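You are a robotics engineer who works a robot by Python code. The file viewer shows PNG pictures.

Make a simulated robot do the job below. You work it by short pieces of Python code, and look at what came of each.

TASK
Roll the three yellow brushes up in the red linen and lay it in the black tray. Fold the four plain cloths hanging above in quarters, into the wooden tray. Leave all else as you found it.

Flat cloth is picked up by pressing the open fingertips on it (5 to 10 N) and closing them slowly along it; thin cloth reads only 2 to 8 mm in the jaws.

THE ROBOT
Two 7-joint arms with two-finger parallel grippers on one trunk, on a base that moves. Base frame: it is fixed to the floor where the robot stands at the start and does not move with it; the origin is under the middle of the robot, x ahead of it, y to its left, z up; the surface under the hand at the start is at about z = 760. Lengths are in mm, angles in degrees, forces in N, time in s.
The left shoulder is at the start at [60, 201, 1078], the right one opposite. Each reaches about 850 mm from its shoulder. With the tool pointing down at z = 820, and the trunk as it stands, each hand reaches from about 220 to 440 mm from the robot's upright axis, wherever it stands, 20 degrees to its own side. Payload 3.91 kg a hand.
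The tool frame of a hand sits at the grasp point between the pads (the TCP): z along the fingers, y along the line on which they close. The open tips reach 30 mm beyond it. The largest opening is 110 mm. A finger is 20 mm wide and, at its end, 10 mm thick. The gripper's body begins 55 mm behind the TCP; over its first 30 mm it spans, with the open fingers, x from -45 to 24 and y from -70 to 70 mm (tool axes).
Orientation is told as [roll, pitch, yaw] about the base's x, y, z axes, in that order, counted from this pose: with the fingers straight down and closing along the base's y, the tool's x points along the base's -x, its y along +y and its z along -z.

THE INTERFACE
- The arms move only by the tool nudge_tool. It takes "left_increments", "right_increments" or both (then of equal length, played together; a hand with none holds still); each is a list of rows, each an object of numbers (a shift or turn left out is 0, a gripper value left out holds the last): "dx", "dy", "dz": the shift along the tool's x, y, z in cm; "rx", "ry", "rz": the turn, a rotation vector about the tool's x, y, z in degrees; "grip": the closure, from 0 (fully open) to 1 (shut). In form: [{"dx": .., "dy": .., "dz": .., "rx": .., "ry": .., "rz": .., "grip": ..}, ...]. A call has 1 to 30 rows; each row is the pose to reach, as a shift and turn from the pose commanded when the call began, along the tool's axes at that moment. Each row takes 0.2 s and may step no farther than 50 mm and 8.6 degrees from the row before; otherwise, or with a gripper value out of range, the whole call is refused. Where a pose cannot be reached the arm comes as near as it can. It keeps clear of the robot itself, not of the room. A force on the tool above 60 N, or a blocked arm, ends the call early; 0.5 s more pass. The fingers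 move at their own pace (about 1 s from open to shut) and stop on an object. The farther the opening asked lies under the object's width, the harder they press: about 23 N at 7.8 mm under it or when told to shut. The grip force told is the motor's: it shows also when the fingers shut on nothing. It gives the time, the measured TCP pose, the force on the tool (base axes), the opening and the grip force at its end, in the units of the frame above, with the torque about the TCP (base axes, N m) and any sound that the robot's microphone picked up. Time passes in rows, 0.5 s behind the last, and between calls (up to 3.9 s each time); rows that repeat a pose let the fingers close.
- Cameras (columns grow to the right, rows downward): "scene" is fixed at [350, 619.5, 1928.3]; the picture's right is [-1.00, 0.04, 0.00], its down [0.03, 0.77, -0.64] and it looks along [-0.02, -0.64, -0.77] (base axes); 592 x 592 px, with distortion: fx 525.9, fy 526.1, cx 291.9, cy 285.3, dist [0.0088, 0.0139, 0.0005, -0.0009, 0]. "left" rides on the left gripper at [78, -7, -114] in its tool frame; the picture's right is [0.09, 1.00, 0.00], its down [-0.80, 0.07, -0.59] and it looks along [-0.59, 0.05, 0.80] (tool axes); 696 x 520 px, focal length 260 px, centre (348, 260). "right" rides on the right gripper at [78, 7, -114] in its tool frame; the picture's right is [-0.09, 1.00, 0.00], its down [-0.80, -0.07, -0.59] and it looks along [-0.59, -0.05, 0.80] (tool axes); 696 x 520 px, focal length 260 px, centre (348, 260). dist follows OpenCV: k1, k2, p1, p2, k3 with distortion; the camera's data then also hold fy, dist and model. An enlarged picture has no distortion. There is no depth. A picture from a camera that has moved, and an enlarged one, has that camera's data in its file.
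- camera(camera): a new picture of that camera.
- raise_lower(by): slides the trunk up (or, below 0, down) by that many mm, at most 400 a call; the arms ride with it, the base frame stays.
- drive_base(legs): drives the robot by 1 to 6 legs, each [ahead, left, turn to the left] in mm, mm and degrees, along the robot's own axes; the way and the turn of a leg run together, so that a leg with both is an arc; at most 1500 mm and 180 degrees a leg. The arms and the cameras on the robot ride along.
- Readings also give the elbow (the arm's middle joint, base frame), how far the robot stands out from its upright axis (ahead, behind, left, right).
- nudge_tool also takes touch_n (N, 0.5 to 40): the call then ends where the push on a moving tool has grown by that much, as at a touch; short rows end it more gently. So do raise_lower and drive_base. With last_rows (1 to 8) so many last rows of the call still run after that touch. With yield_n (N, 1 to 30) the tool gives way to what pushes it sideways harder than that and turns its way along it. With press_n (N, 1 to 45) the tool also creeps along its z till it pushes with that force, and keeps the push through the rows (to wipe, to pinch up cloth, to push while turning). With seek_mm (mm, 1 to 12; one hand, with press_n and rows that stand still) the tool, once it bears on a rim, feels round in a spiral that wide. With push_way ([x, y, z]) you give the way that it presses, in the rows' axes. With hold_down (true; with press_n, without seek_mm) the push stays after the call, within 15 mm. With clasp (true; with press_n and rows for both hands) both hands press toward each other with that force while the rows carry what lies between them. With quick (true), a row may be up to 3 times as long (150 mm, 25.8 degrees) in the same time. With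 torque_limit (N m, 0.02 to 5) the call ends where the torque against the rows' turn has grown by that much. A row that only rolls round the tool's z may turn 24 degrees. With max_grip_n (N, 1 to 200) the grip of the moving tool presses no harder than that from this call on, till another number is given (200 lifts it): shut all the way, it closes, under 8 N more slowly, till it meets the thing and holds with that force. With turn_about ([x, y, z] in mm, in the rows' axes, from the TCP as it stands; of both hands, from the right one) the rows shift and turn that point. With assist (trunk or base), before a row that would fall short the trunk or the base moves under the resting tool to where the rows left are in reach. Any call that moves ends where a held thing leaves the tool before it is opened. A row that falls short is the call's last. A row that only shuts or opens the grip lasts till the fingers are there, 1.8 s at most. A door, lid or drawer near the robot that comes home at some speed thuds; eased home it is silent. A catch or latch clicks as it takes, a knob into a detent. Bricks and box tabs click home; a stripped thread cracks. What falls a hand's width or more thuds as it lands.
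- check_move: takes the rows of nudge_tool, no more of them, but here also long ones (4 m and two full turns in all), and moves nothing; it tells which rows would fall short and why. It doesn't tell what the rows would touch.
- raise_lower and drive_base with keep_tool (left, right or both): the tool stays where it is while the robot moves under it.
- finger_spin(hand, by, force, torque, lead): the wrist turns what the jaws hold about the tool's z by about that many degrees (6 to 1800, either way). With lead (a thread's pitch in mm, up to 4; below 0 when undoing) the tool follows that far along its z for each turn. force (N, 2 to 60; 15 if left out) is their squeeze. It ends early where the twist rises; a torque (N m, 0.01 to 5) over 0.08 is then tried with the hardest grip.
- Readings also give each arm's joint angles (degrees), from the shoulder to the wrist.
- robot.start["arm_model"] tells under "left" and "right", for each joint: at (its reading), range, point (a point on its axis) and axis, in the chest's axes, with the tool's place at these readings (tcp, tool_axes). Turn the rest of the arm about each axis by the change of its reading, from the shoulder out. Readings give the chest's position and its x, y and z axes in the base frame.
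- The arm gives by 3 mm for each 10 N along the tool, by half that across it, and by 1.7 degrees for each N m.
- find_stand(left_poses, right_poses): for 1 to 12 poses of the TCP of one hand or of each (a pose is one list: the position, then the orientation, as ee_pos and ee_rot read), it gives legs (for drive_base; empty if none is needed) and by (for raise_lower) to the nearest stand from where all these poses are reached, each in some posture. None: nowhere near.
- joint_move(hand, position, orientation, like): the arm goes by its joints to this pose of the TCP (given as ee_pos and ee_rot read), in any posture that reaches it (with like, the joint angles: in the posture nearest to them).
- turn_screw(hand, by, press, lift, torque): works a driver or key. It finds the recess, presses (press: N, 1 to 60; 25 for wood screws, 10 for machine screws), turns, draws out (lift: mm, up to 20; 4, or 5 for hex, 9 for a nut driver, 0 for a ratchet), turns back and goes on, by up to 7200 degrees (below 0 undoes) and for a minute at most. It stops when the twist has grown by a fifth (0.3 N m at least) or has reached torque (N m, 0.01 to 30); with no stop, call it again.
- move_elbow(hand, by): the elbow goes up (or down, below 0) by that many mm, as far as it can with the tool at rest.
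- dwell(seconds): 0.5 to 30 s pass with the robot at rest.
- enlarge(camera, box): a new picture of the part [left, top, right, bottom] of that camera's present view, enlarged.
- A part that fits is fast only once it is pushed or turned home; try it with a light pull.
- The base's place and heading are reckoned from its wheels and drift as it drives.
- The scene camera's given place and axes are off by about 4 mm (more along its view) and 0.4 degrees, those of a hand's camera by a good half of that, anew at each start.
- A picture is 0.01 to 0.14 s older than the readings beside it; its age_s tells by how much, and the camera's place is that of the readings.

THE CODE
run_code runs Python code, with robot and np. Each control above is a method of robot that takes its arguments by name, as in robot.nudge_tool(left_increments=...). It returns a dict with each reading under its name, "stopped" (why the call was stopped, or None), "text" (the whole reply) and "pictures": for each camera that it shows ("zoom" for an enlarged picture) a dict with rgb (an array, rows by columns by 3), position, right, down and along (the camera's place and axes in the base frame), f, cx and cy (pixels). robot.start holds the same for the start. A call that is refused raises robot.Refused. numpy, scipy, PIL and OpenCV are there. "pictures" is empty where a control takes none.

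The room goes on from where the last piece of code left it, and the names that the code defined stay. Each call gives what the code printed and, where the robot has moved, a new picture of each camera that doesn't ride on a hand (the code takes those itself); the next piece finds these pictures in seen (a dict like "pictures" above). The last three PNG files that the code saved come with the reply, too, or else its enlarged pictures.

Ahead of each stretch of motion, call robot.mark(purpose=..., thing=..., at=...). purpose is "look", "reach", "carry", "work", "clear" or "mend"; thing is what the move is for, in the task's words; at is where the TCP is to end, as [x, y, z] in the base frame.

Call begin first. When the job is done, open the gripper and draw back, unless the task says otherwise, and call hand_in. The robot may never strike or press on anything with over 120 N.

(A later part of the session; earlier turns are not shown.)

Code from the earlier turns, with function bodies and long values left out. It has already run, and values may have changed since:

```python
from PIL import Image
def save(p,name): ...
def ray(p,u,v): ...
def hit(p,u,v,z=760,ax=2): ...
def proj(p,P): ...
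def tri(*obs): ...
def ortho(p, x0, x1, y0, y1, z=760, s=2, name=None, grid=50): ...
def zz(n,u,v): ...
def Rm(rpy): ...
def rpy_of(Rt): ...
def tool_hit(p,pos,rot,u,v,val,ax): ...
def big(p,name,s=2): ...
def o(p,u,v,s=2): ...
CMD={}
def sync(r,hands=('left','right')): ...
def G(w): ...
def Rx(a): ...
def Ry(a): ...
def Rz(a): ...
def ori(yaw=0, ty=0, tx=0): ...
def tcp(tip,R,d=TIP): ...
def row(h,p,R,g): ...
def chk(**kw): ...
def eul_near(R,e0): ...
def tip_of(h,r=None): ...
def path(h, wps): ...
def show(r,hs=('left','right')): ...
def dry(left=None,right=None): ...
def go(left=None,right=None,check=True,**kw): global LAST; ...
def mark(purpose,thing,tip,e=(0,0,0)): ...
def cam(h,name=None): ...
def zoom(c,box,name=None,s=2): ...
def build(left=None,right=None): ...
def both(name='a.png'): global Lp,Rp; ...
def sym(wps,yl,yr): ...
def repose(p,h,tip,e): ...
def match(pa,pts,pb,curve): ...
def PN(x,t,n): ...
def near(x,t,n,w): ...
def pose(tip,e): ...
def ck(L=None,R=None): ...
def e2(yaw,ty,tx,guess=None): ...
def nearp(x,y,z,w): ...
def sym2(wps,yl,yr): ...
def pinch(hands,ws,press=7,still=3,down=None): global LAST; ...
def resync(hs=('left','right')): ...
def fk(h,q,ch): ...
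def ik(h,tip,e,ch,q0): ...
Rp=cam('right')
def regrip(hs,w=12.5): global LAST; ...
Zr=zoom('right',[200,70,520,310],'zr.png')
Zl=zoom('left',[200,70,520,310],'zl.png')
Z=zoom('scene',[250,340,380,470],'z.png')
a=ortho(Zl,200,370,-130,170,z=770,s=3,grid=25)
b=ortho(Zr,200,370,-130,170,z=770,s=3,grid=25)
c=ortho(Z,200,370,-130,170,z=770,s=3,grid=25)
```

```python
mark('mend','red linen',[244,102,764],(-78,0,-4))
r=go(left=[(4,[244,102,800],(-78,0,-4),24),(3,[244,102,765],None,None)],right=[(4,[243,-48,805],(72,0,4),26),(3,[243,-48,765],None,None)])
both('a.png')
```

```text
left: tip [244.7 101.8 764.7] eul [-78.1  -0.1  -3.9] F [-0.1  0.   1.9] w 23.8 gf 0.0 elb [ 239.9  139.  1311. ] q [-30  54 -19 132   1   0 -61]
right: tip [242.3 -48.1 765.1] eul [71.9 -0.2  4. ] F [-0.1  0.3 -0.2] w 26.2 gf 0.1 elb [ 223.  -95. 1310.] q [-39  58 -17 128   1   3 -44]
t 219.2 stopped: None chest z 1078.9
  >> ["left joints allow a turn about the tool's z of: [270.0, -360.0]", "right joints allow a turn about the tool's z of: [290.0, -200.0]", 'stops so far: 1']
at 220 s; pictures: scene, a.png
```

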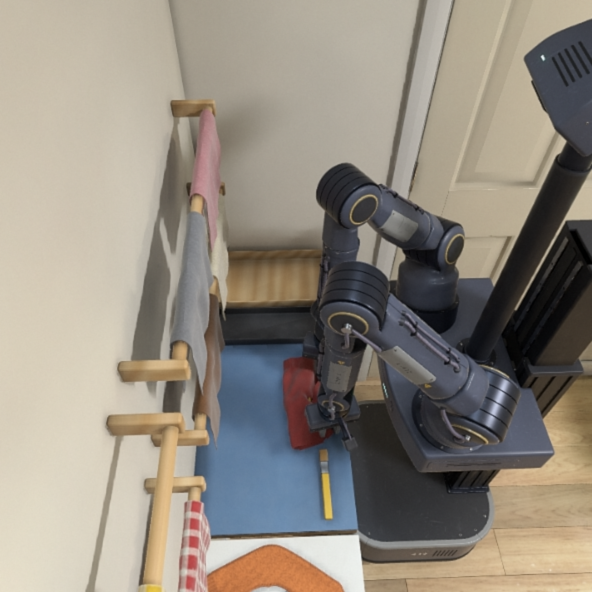

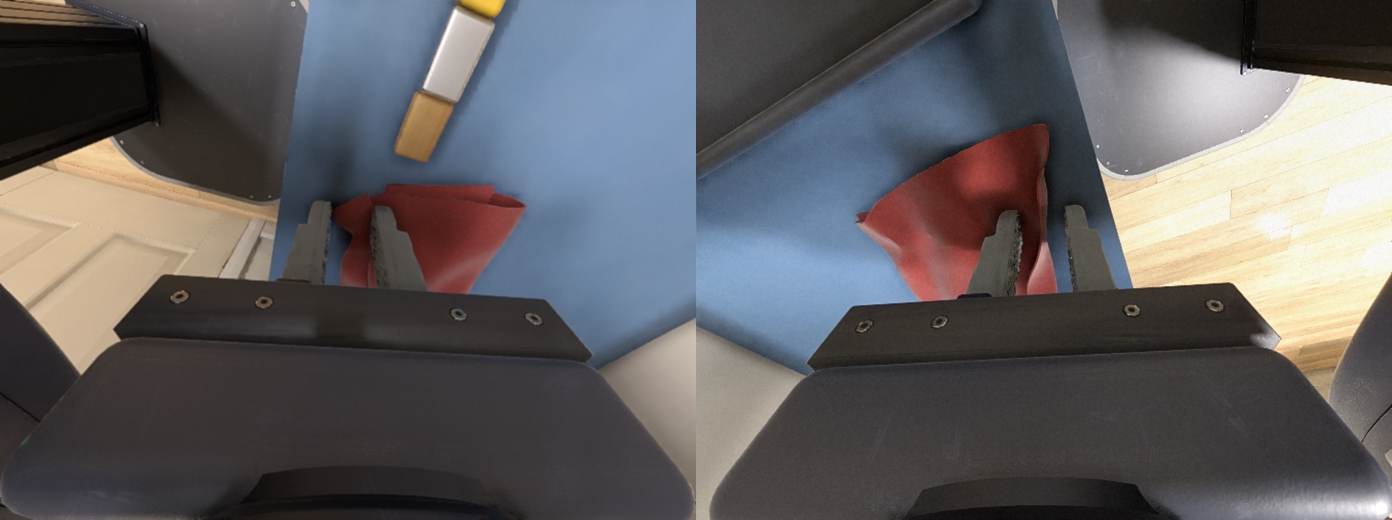

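```python
Zl=zoom('left',[270,160,430,280],'zl.png')
Zr=zoom('right',[270,160,430,280],'zr.png')
```

```text
at 222 s; pictures: zl.png, zr.png
```

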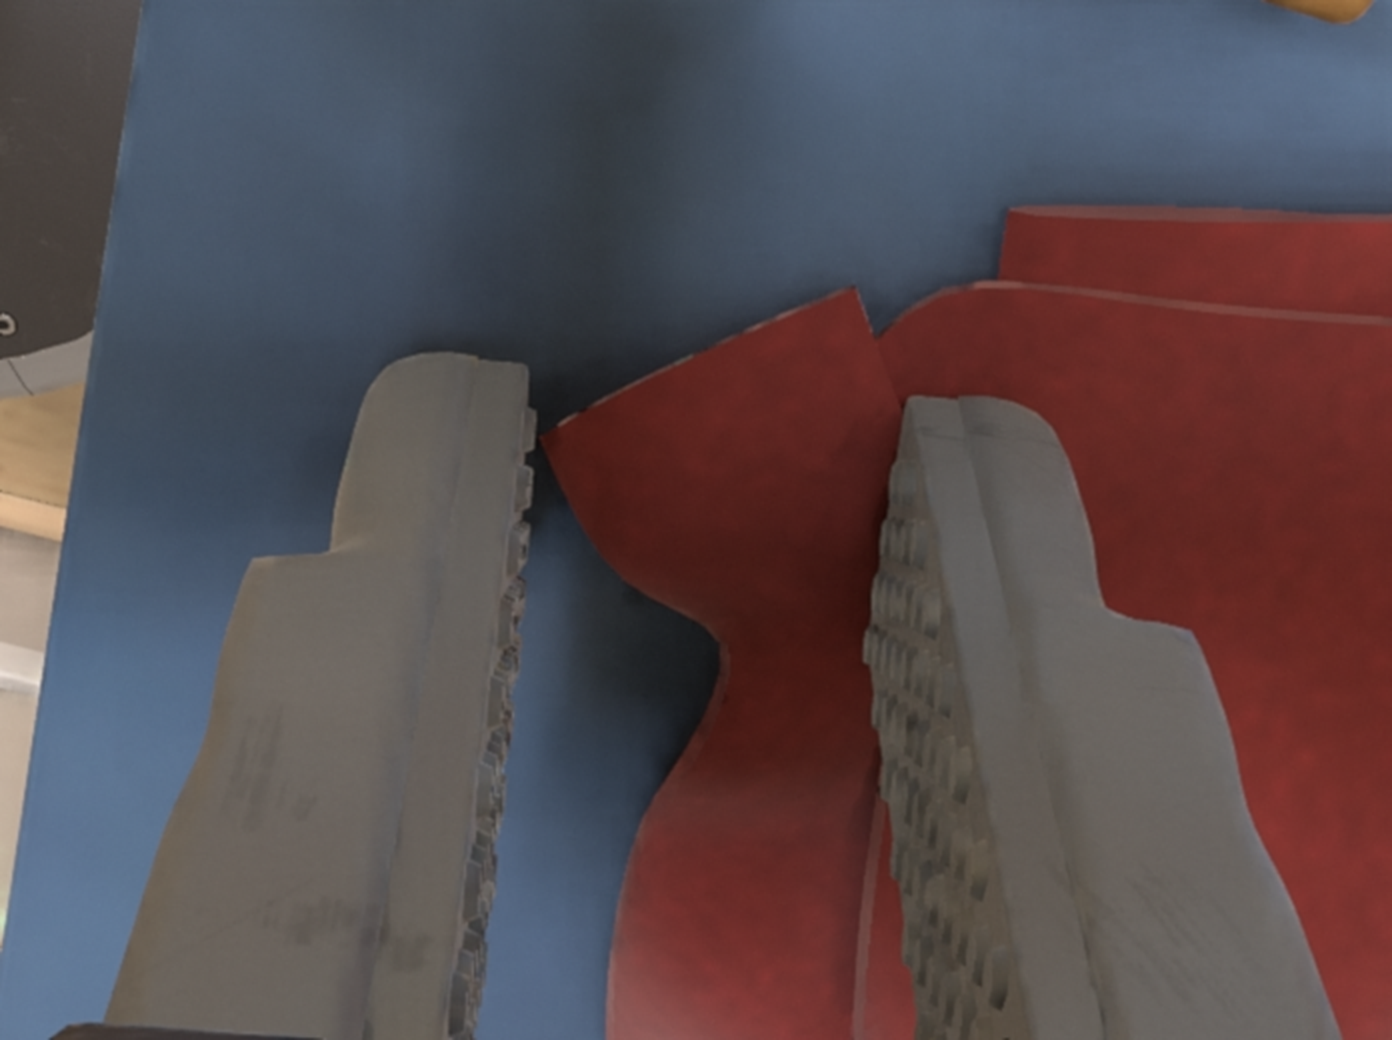

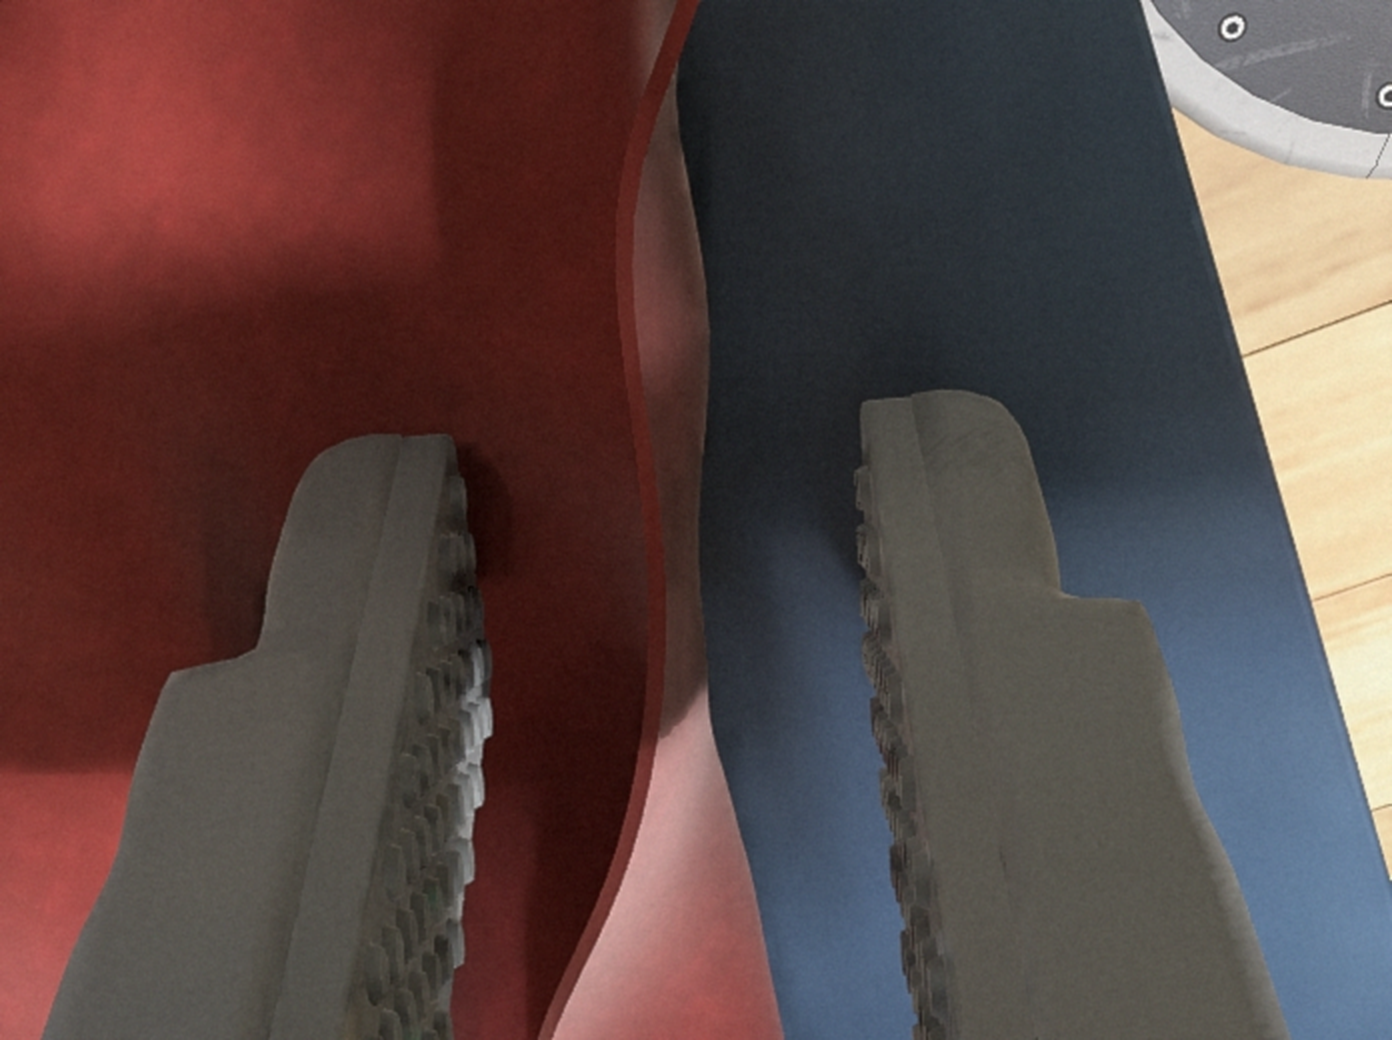

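```python
r=go(left=[(4,[253,104,764],None,5),(1,None,None,0)],right=[(4,[243,-48,764],None,5),(1,None,None,0)])
both('a.png')
```

```text
left: tip [253.4 103.3 764.4] eul [-78.2   0.1  -4. ] F [0.4 0.  1.8] w 0.0 gf 18.2 elb [ 242.  144. 1310.] q [-29  54 -19 130   0   2 -62]
right: tip [242.1 -47.5 764.4] eul [72.   0.1  4. ] F [ 0.   0.1 -0.3] w 2.0 gf 23.5 elb [ 224.  -95. 1310.] q [-39  58 -17 128   1   3 -44]
t 223.5 stopped: None chest z 1079.0
  >> ["left joints allow a turn about the tool's z of: [190.0, -310.0]", "right joints allow a turn about the tool's z of: [290.0, -200.0]", 'stops so far: 1']
at 224 s; pictures: scene, a.png
```

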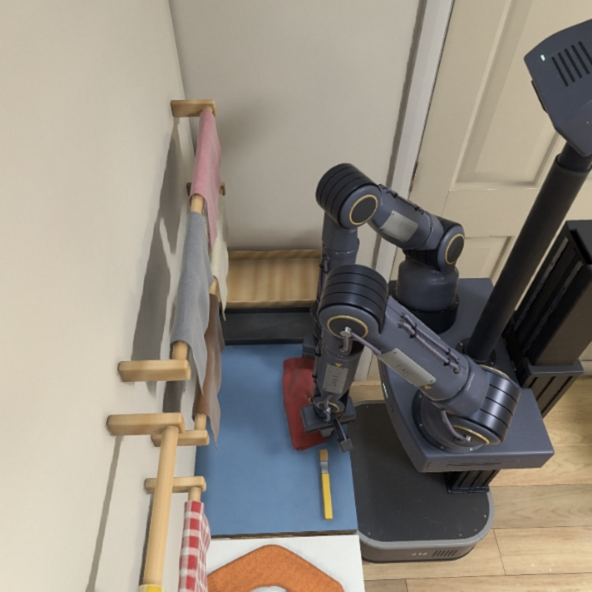

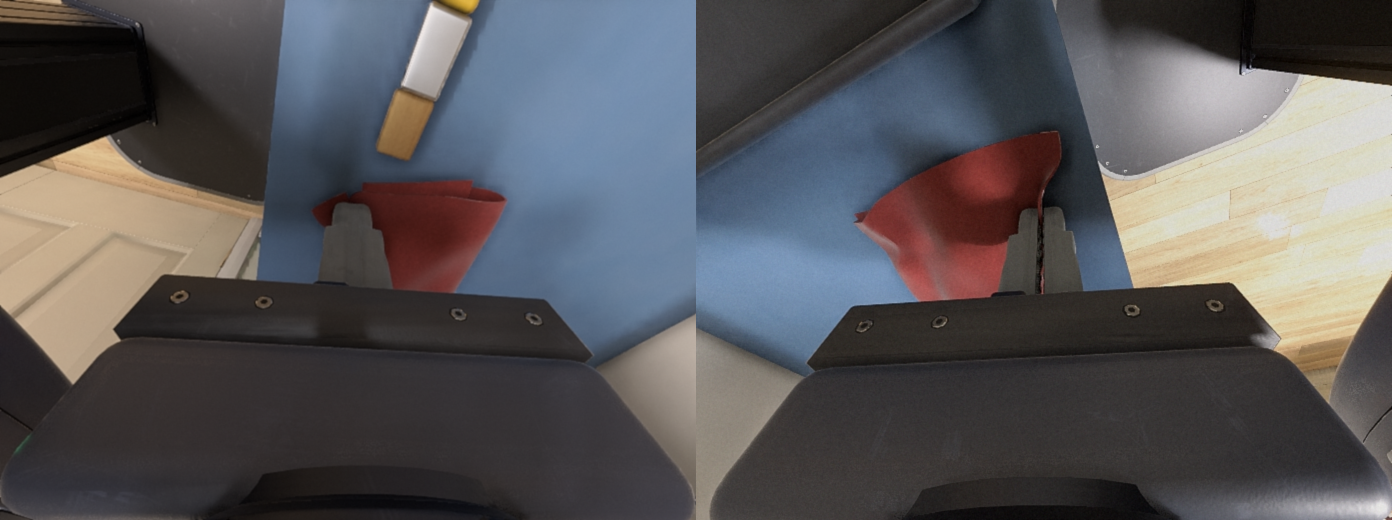

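```python
mark('mend','red linen',[238,100,763],(-75,-5,-2))
r=go(left=[(1,[252,103,773],None,None),(3,[238,99,773],(-74,-5,-2),22),(2,[238,99,764.5],None,None)])
Zl=zoom('left',[270,160,430,280],'zl.png')
```

```text
left: tip [238.2  98.9 764.7] eul [-74.   -5.1  -1.9] F [-0.3 -0.1  0.6] w 22.1 gf 0.1 elb [ 228.  104. 1311.] q [-37  57 -22 136   6  -8 -56]
t 225.0 stopped: None chest z 1079.0
  >> ["left joints allow a turn about the tool's z of: [150.0, -40.0]", 'stops so far: 1']
at 225 s; pictures: scene, zl.png
```

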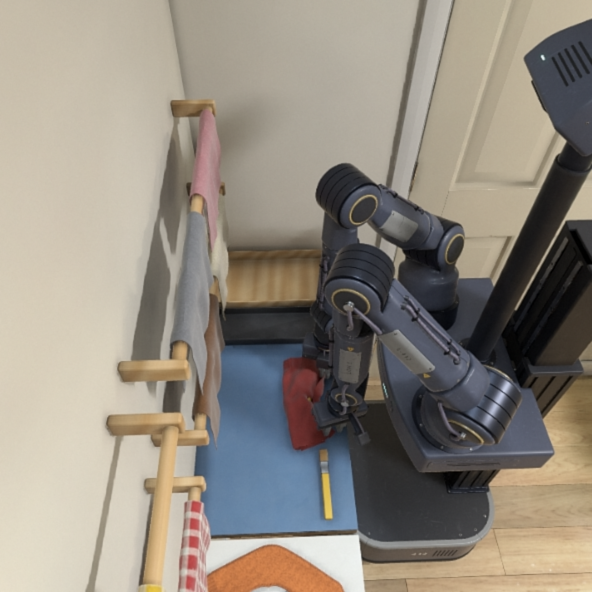

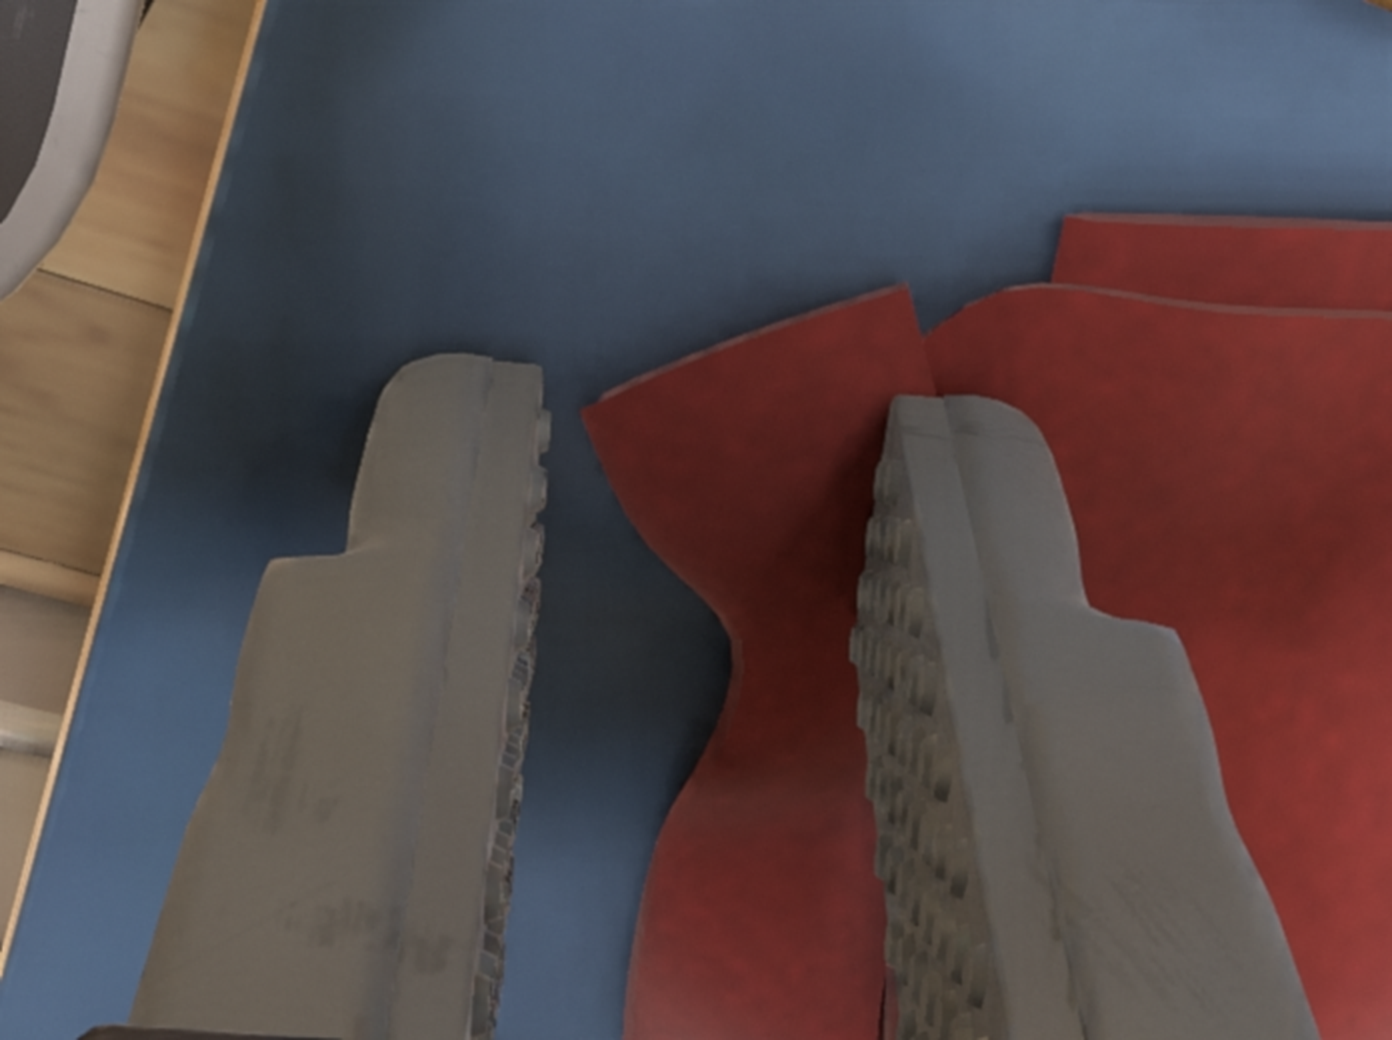

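```python
r=pinch(['left'],[17,12,7,0],press=6,still=3)
Zl=zoom('left',[270,160,430,280],'zl.png')
```

```text
left: tip [239.   98.2 762.9] eul [-73.9  -5.6  -2. ] F [0.9 0.3 5.8] w 2.4 gf 22.8 elb [ 230.   102.9 1309. ] q [-37  57 -21 136   6  -9 -56]
t 227.8 stopped: None chest z 1079.0
  >> ['left_mean force: [0.55, 0.4, 5.16]', 'right_mean force: [-0.1, 0.17, -0.22]', "left joints allow a turn about the tool's z of: [140.0, -40.0]", 'stops so far: 1']
at 228 s; pictures: scene, zl.png
```

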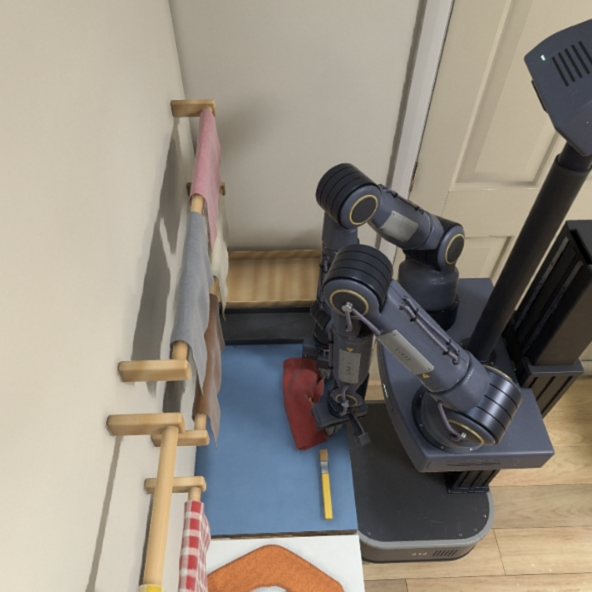

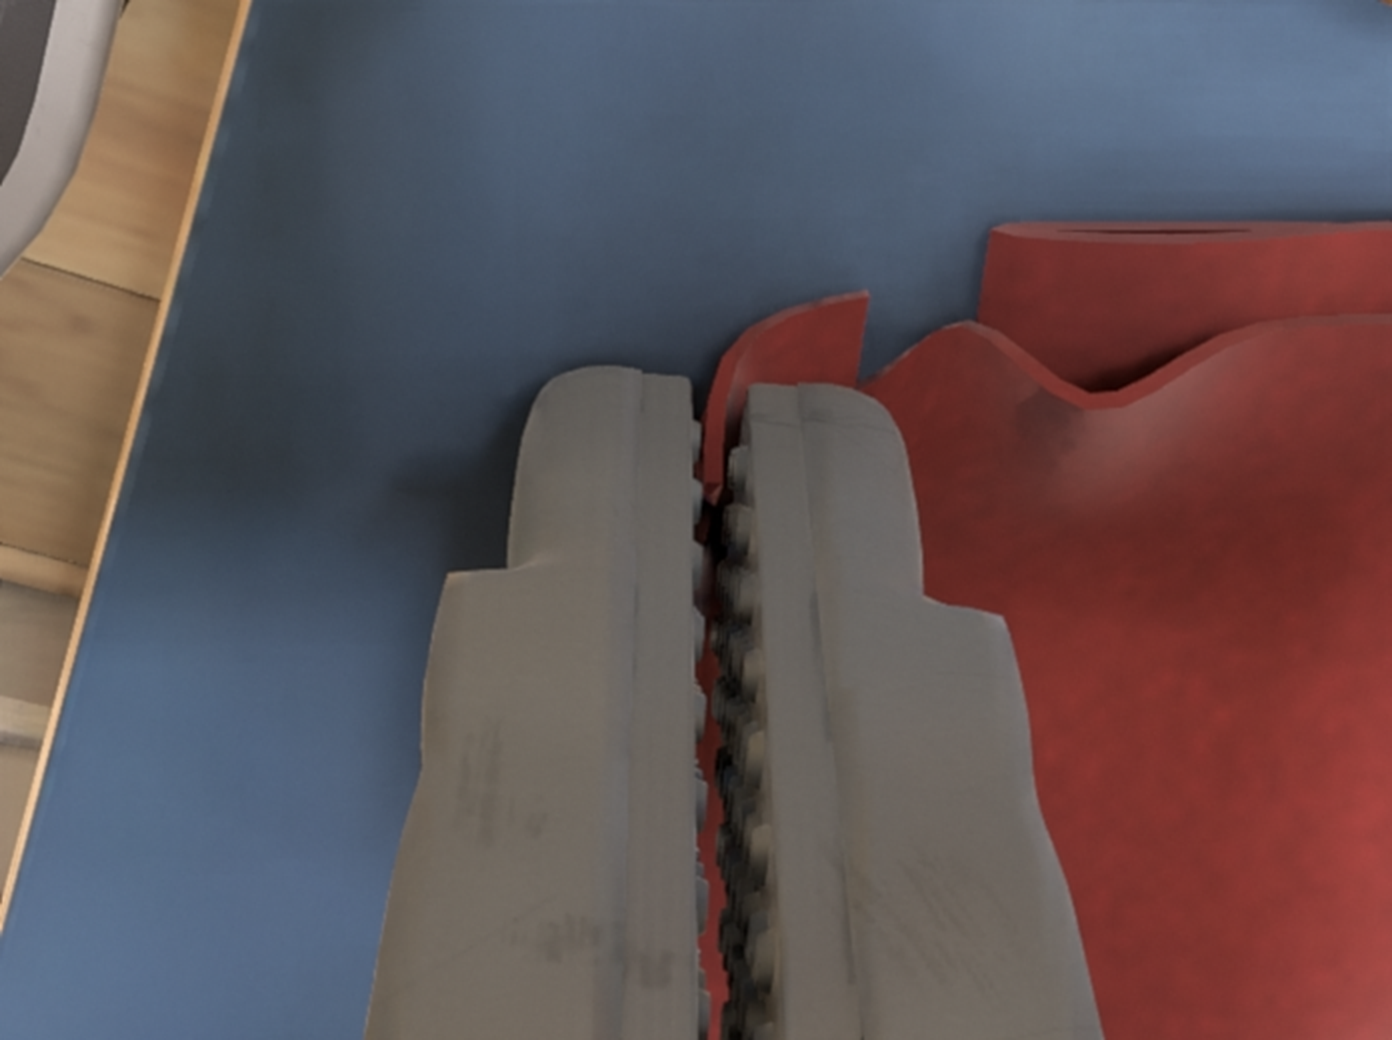

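```python
mark('mend','red linen',[285,100,835],(-84,0,-10))
r=go(left=[(3,[250,99,790],(-78,-2,-6),None),(6,[288,98,835],(-84,0,-12),None)],right=[(3,[250,-48,795],(76,0,6),None),(6,[290,-48,845],(86,0,12),None)])
resync()
both('a.png')
Z=zoom('scene',[250,330,380,460],'z.png')
```

```text
left: tip [288.   98.7 834. ] eul [-84.    0.5 -11.8] F [ 0.1 -0.2 -0.2] w 2.0 gf 22.8 elb [ 199.  231. 1352.] q [-18  38 -11 127  -5  18 -70]
right: tip [288.5 -48.1 844.9] eul [86.  -0.  11.9] F [-0.4  0.2 -0.6] w 2.0 gf 23.0 elb [ 196. -202. 1355.] q [-26  40  -8 124  -8  19 -59]
t 230.8 stopped: None chest z 1079.0
  >> ["left joints allow a turn about the tool's z of: [160.0, -310.0]", "right joints allow a turn about the tool's z of: [300.0, -170.0]", 'stops so far: 1']
at 231 s; pictures: scene, a.png, z.png
```

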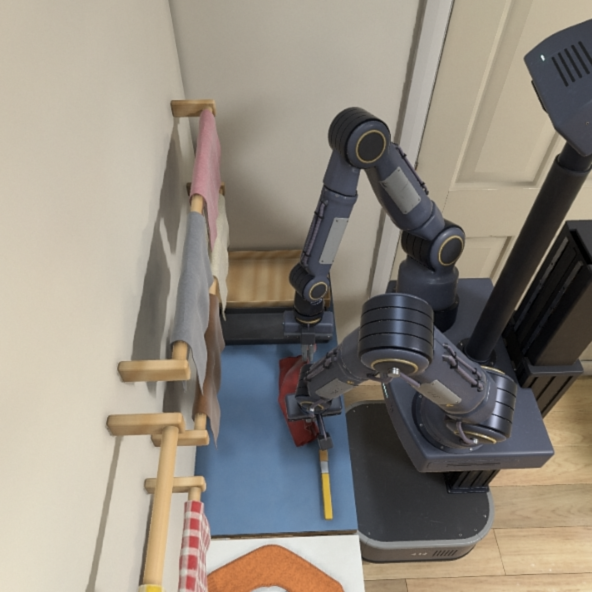

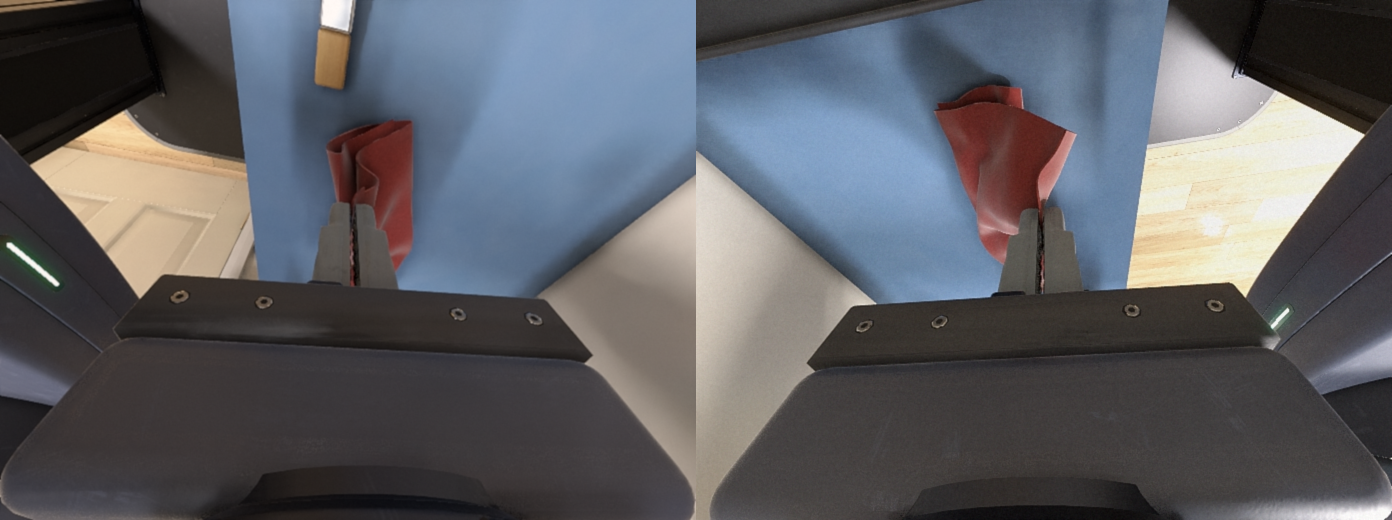

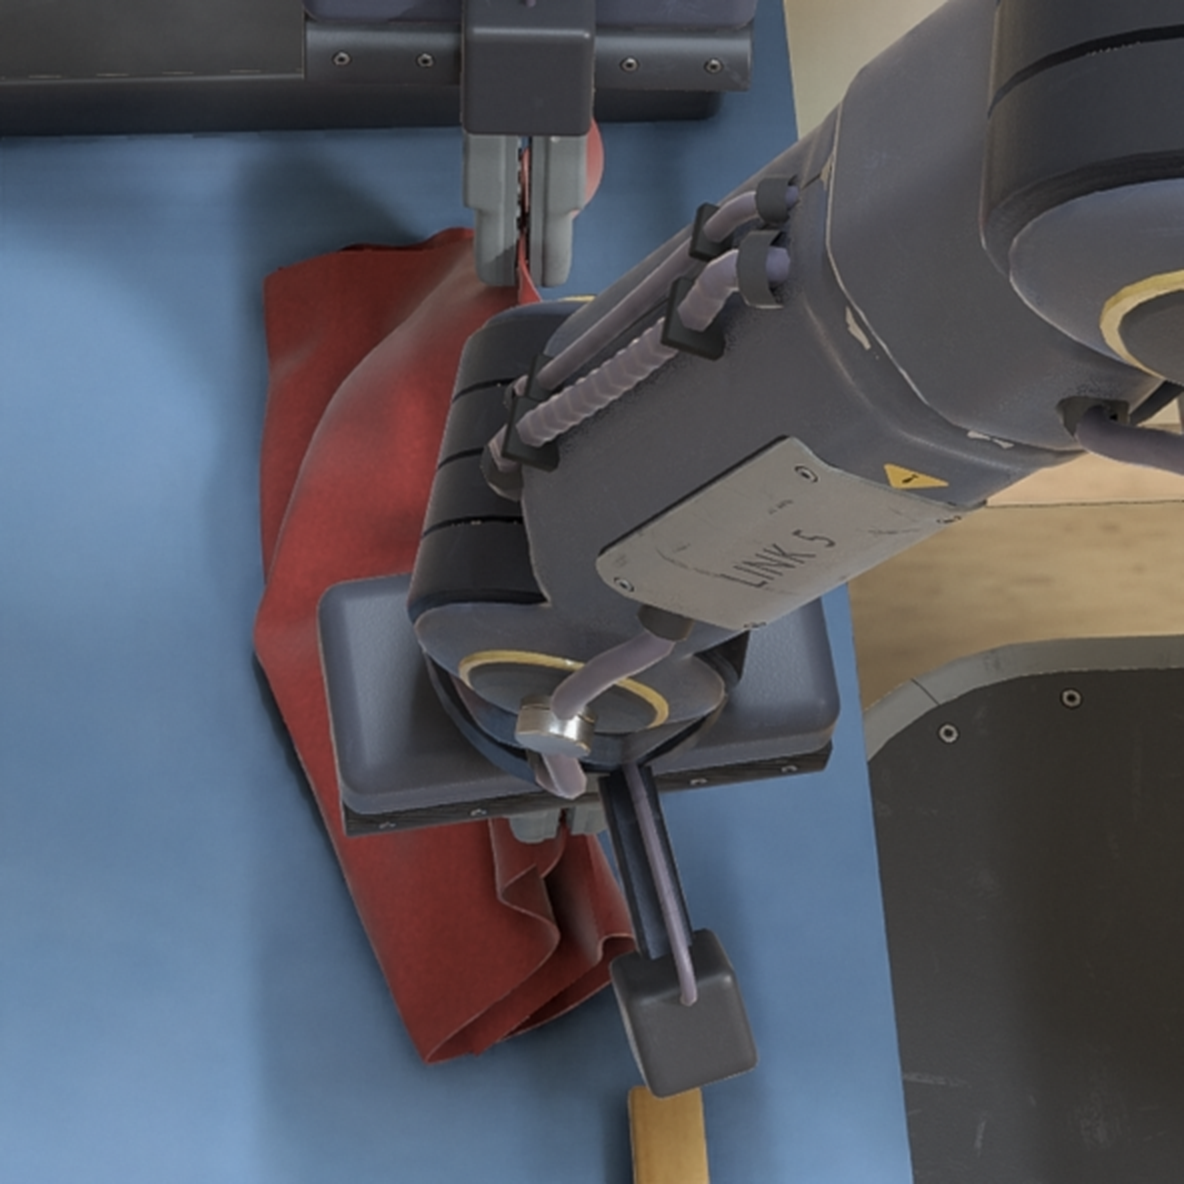

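```python
mark('mend','red linen',[385,100,835],(-84,-14,-12))
r=go(left=[(5,[335,99,855],(-84,-6,-14),None),(5,[385,101,835],(-86,-14,-16),None)],right=[(5,[345,-46,865],(88,-6,14),None),(5,[400,-44,845],(92,-14,16),None)])
both('a.png')
Z=zoom('scene',[230,330,380,480],'z.png')
```

```text
left: tip [384.1 101.4 834.8] eul [-86.1 -13.9 -16. ] F [ 0.  -0.2  0.2] w 2.0 gf 22.7 elb [ 217.   251.  1334.9] q [-10  40  -7 120  -7   6 -74]
right: tip [399.8 -43.9 845.5] eul [ 91.8 -14.2  16. ] F [-0.2  0.6 -0.3] w 2.0 gf 23.1 elb [ 221. -206. 1336.] q [-21  44  -9 115 -10   9 -67]
t 233.4 stopped: None chest z 1078.9
  >> ["left joints allow a turn about the tool's z of: [160.0, -320.0]", "right joints allow a turn about the tool's z of: [310.0, -160.0]", 'stops so far: 1']
at 233 s; pictures: scene, a.png, z.png
```

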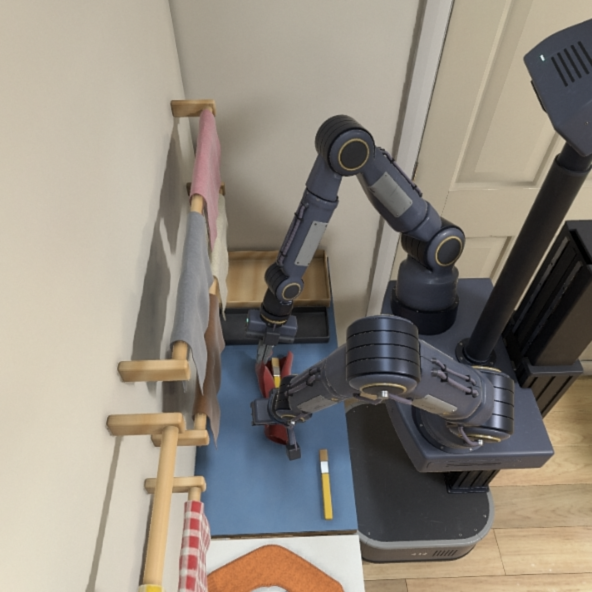

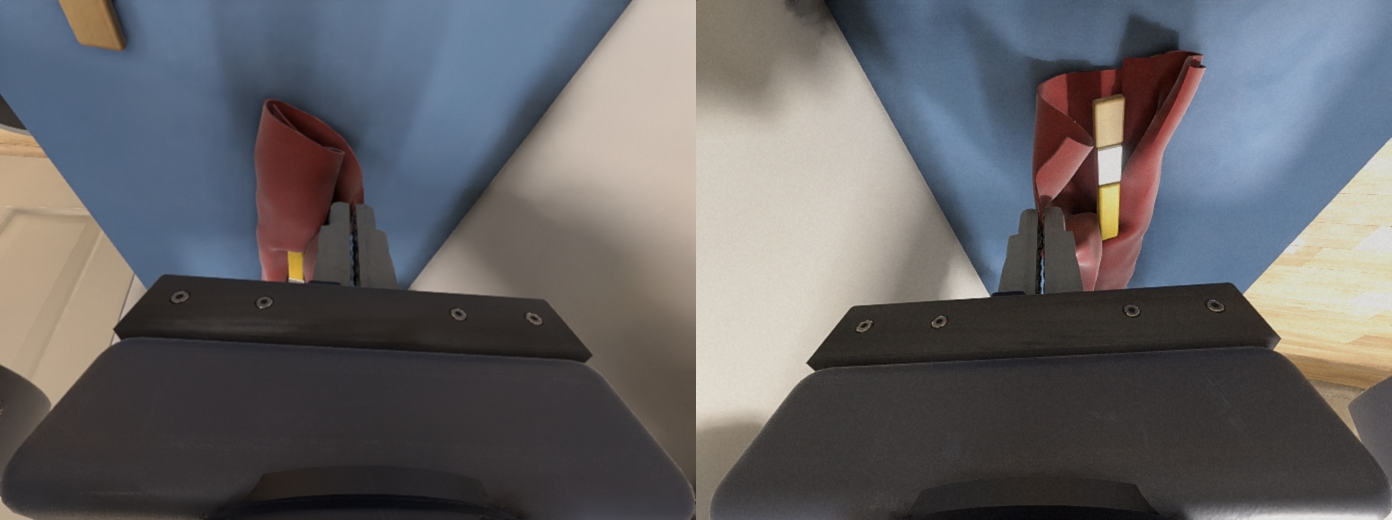

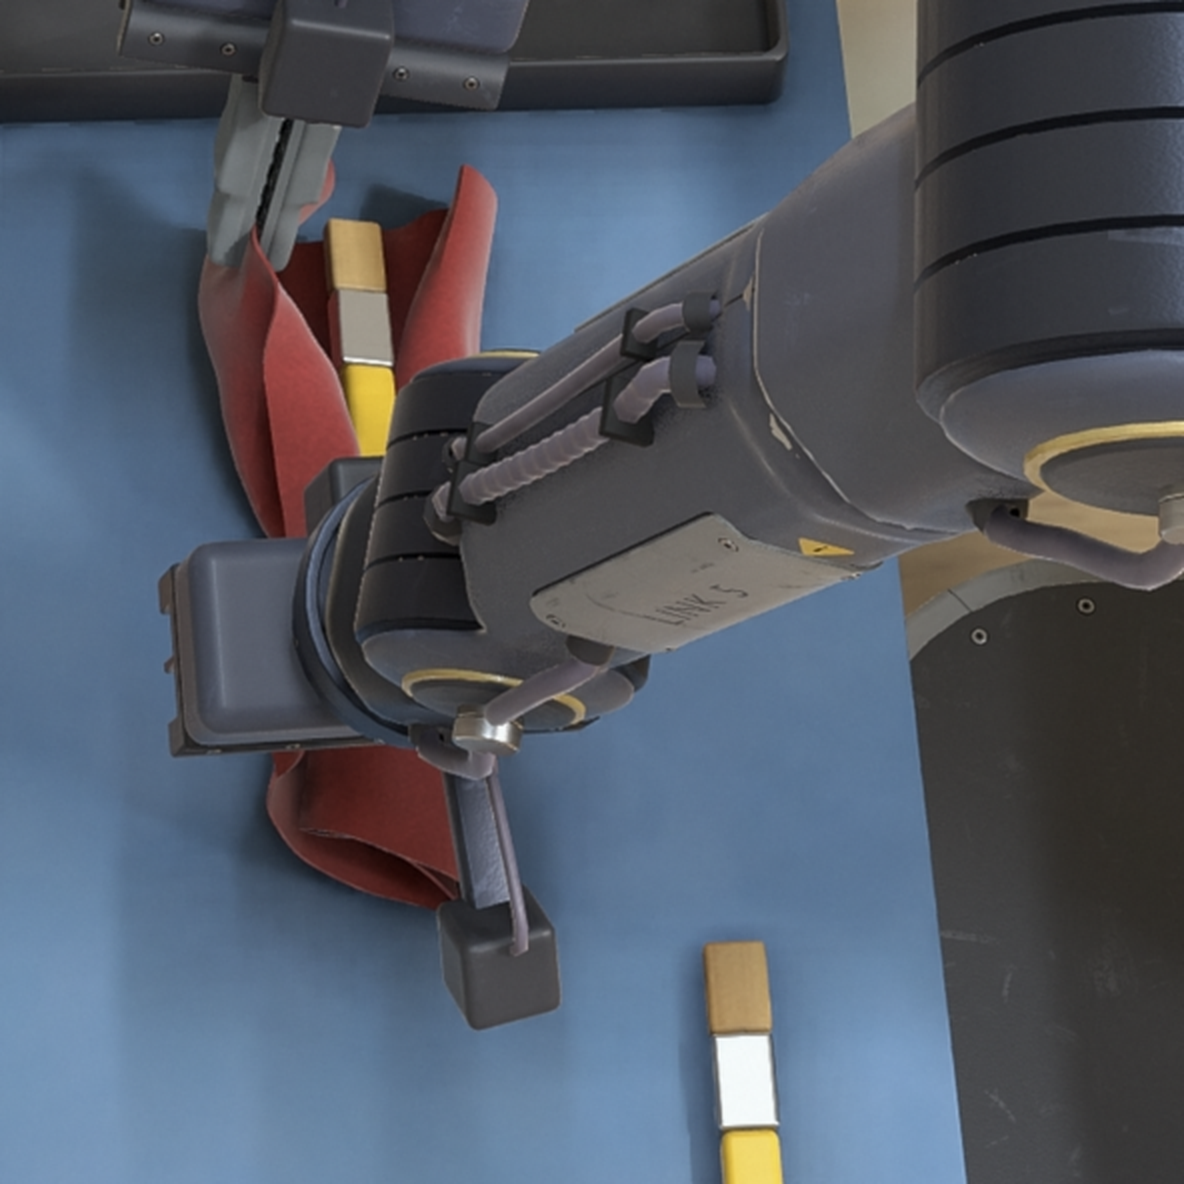

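```python
print(tri(o(Z,355,222),(Rp,1108-696,97)), tri(o(Z,368,362),(Rp,1110-696,184)))
mark('mend','red linen',[440,-30,775],(100,-20,14))
r=go(left=[(6,[392,101,800],(-86,-14,-20),None),(8,None,None,None)],right=[(6,[438,-30,780],(100,-22,14),None),(1,None,None,20),(2,[442,-32,810],None,26),(5,[385,-60,870],(92,-8,12),28)])
both('a.png')
Z=zoom('scene',[230,330,380,480],'z.png')
Zr=zoom('right',[200,70,520,310],'zr.png')
```

```text
(array([367.5, -91.6, 786.1]), [1.4, 1.4]) (array([363. , -36.4, 792.8]), [0.2, 0.2])
left: tip [391.1 101.1 800.4] eul [-85.9 -13.8 -20.2] F [0. 0. 0.] w 2.0 gf 22.9 elb [ 247.  284. 1297.] q [  1  46   1 118  -9   2 -78]
right: tip [383.9 -59.7 870.6] eul [92.3 -8.3 12.5] F [-0.1  0.5 -0.4] w 25.8 gf 0.0 elb [ 200. -216. 1352.] q [-22  39  -9 113 -10  22 -68]
t 237.0 stopped: None chest z 1078.9
  >> ["left joints allow a turn about the tool's z of: [160.0, -330.0]", "right joints allow a turn about the tool's z of: [300.0, -150.0]", 'stops so far: 1']
at 237 s; pictures: scene, a.png, z.png, zr.png
```

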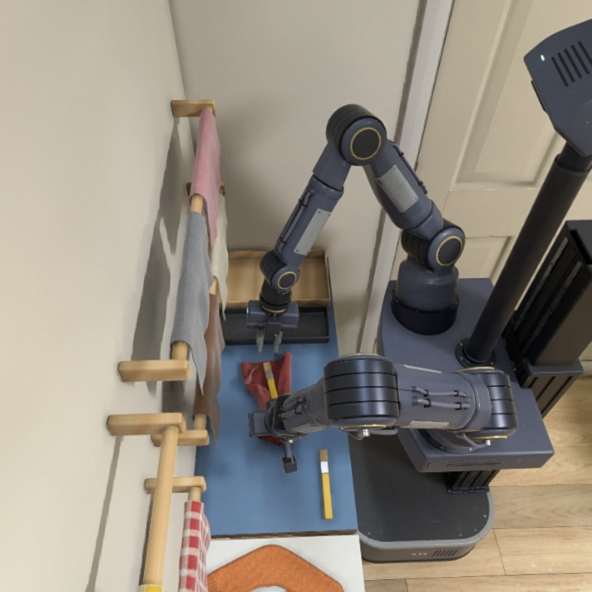

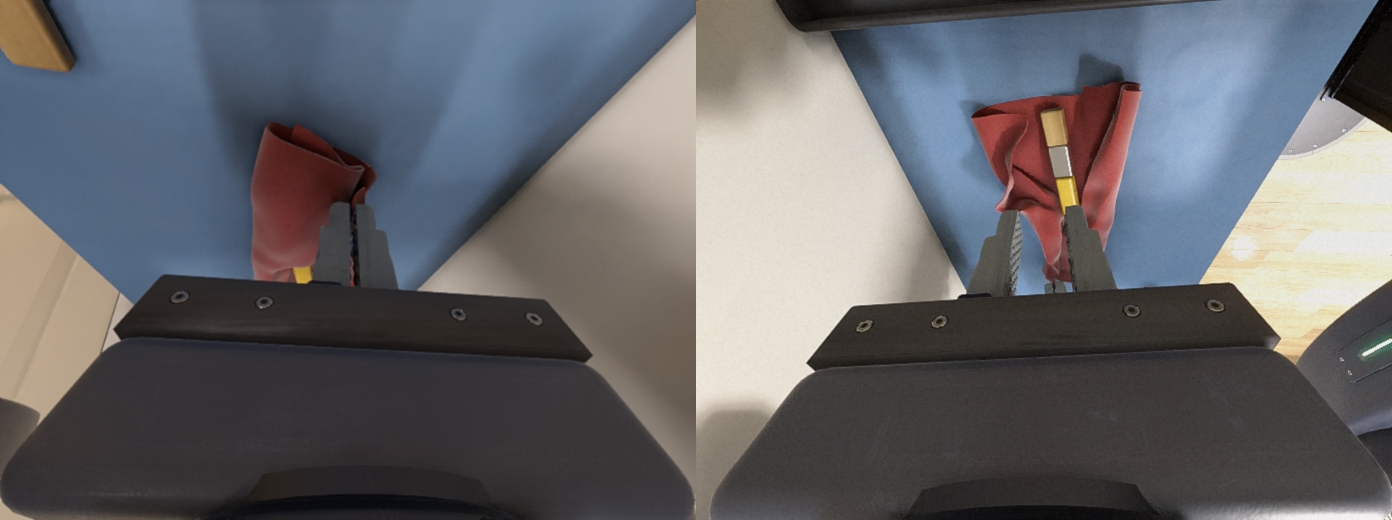

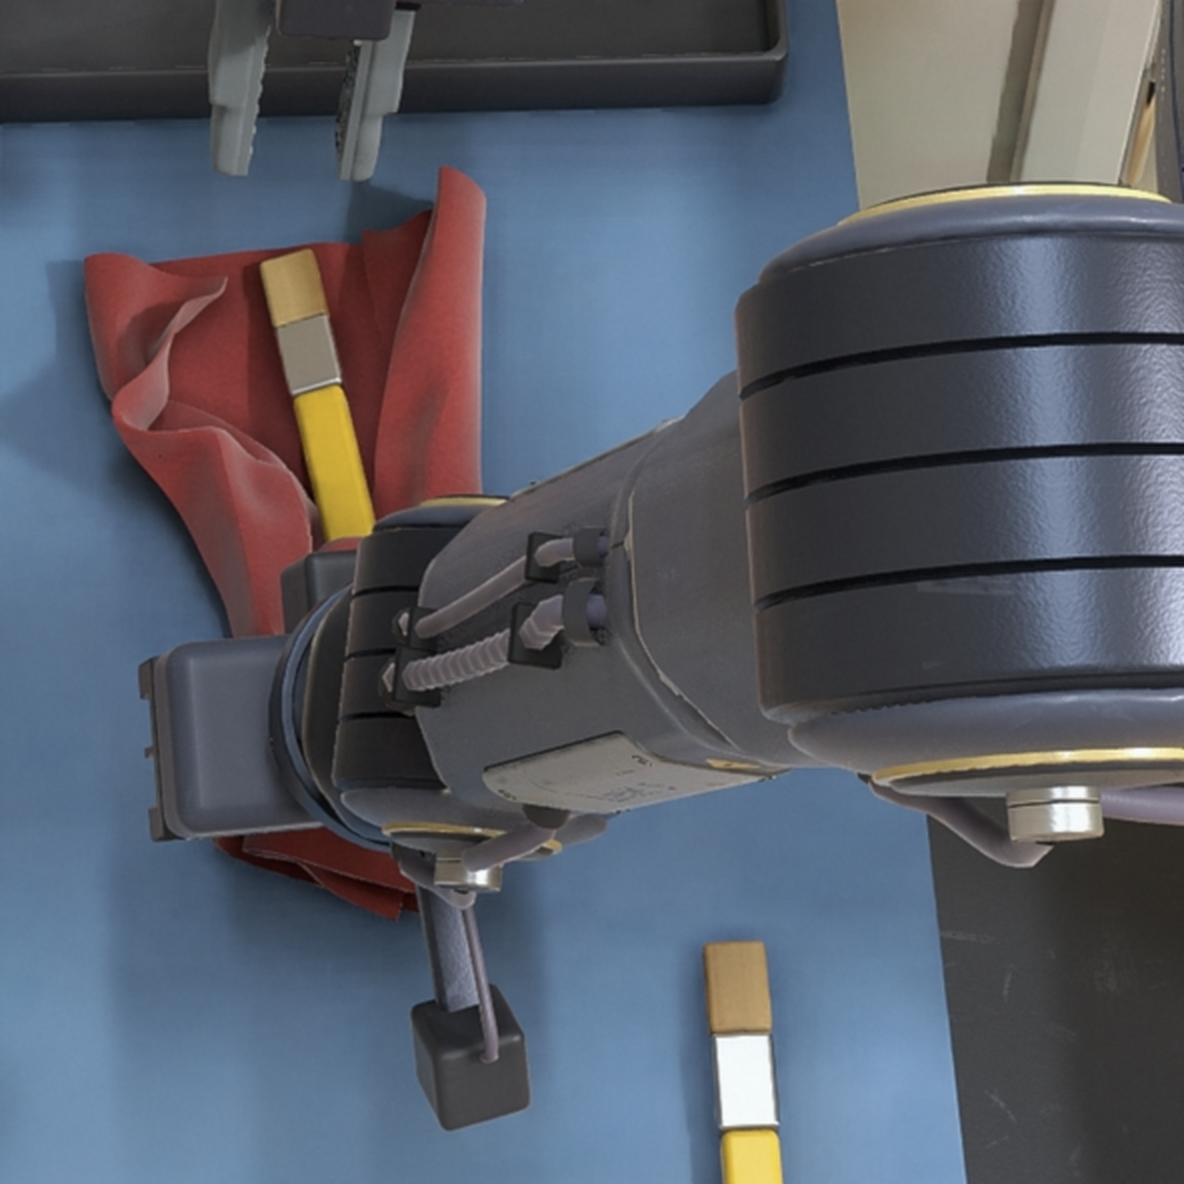

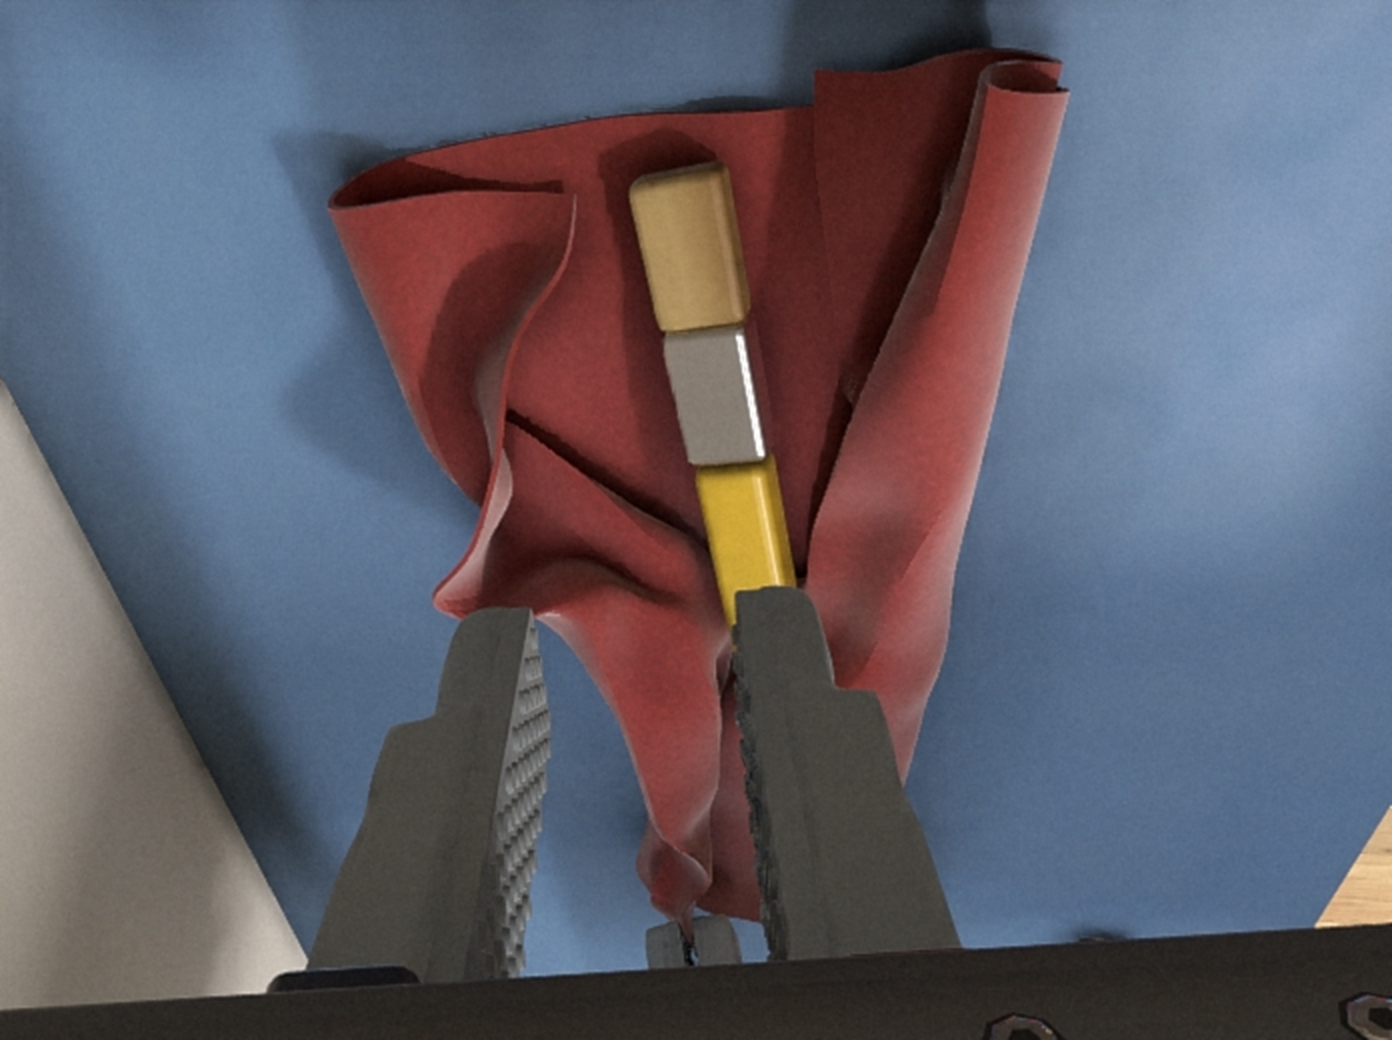

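```python
pts=[tri(o(Z,*a),o(Zr,*b)) for a,b in [((263,264),(631,188)),((311,250),(722,168)),((278,327),(666,333)),((326,315),(740,331)),((291,394),(693,463)),((340,380),(764,460))]]
for p in pts: print(p)
Zl=zoom('left',[200,90,440,290],'zl.png')
```

```text
(array([397.1, -87.2, 769.7]), [0.8, 0.8])
(array([380.8, -90.6, 771.4]), [0.1, 0.1])
(array([392. , -61.6, 773.1]), [0.6, 0.6])
(array([376.8, -63.4, 776.5]), [0.8, 0.8])
(array([387.7, -35.1, 776.9]), [0.3, 0.3])
(array([372.3, -37.7, 780. ]), [0.4, 0.4])
at 237 s; pictures: zl.png
```

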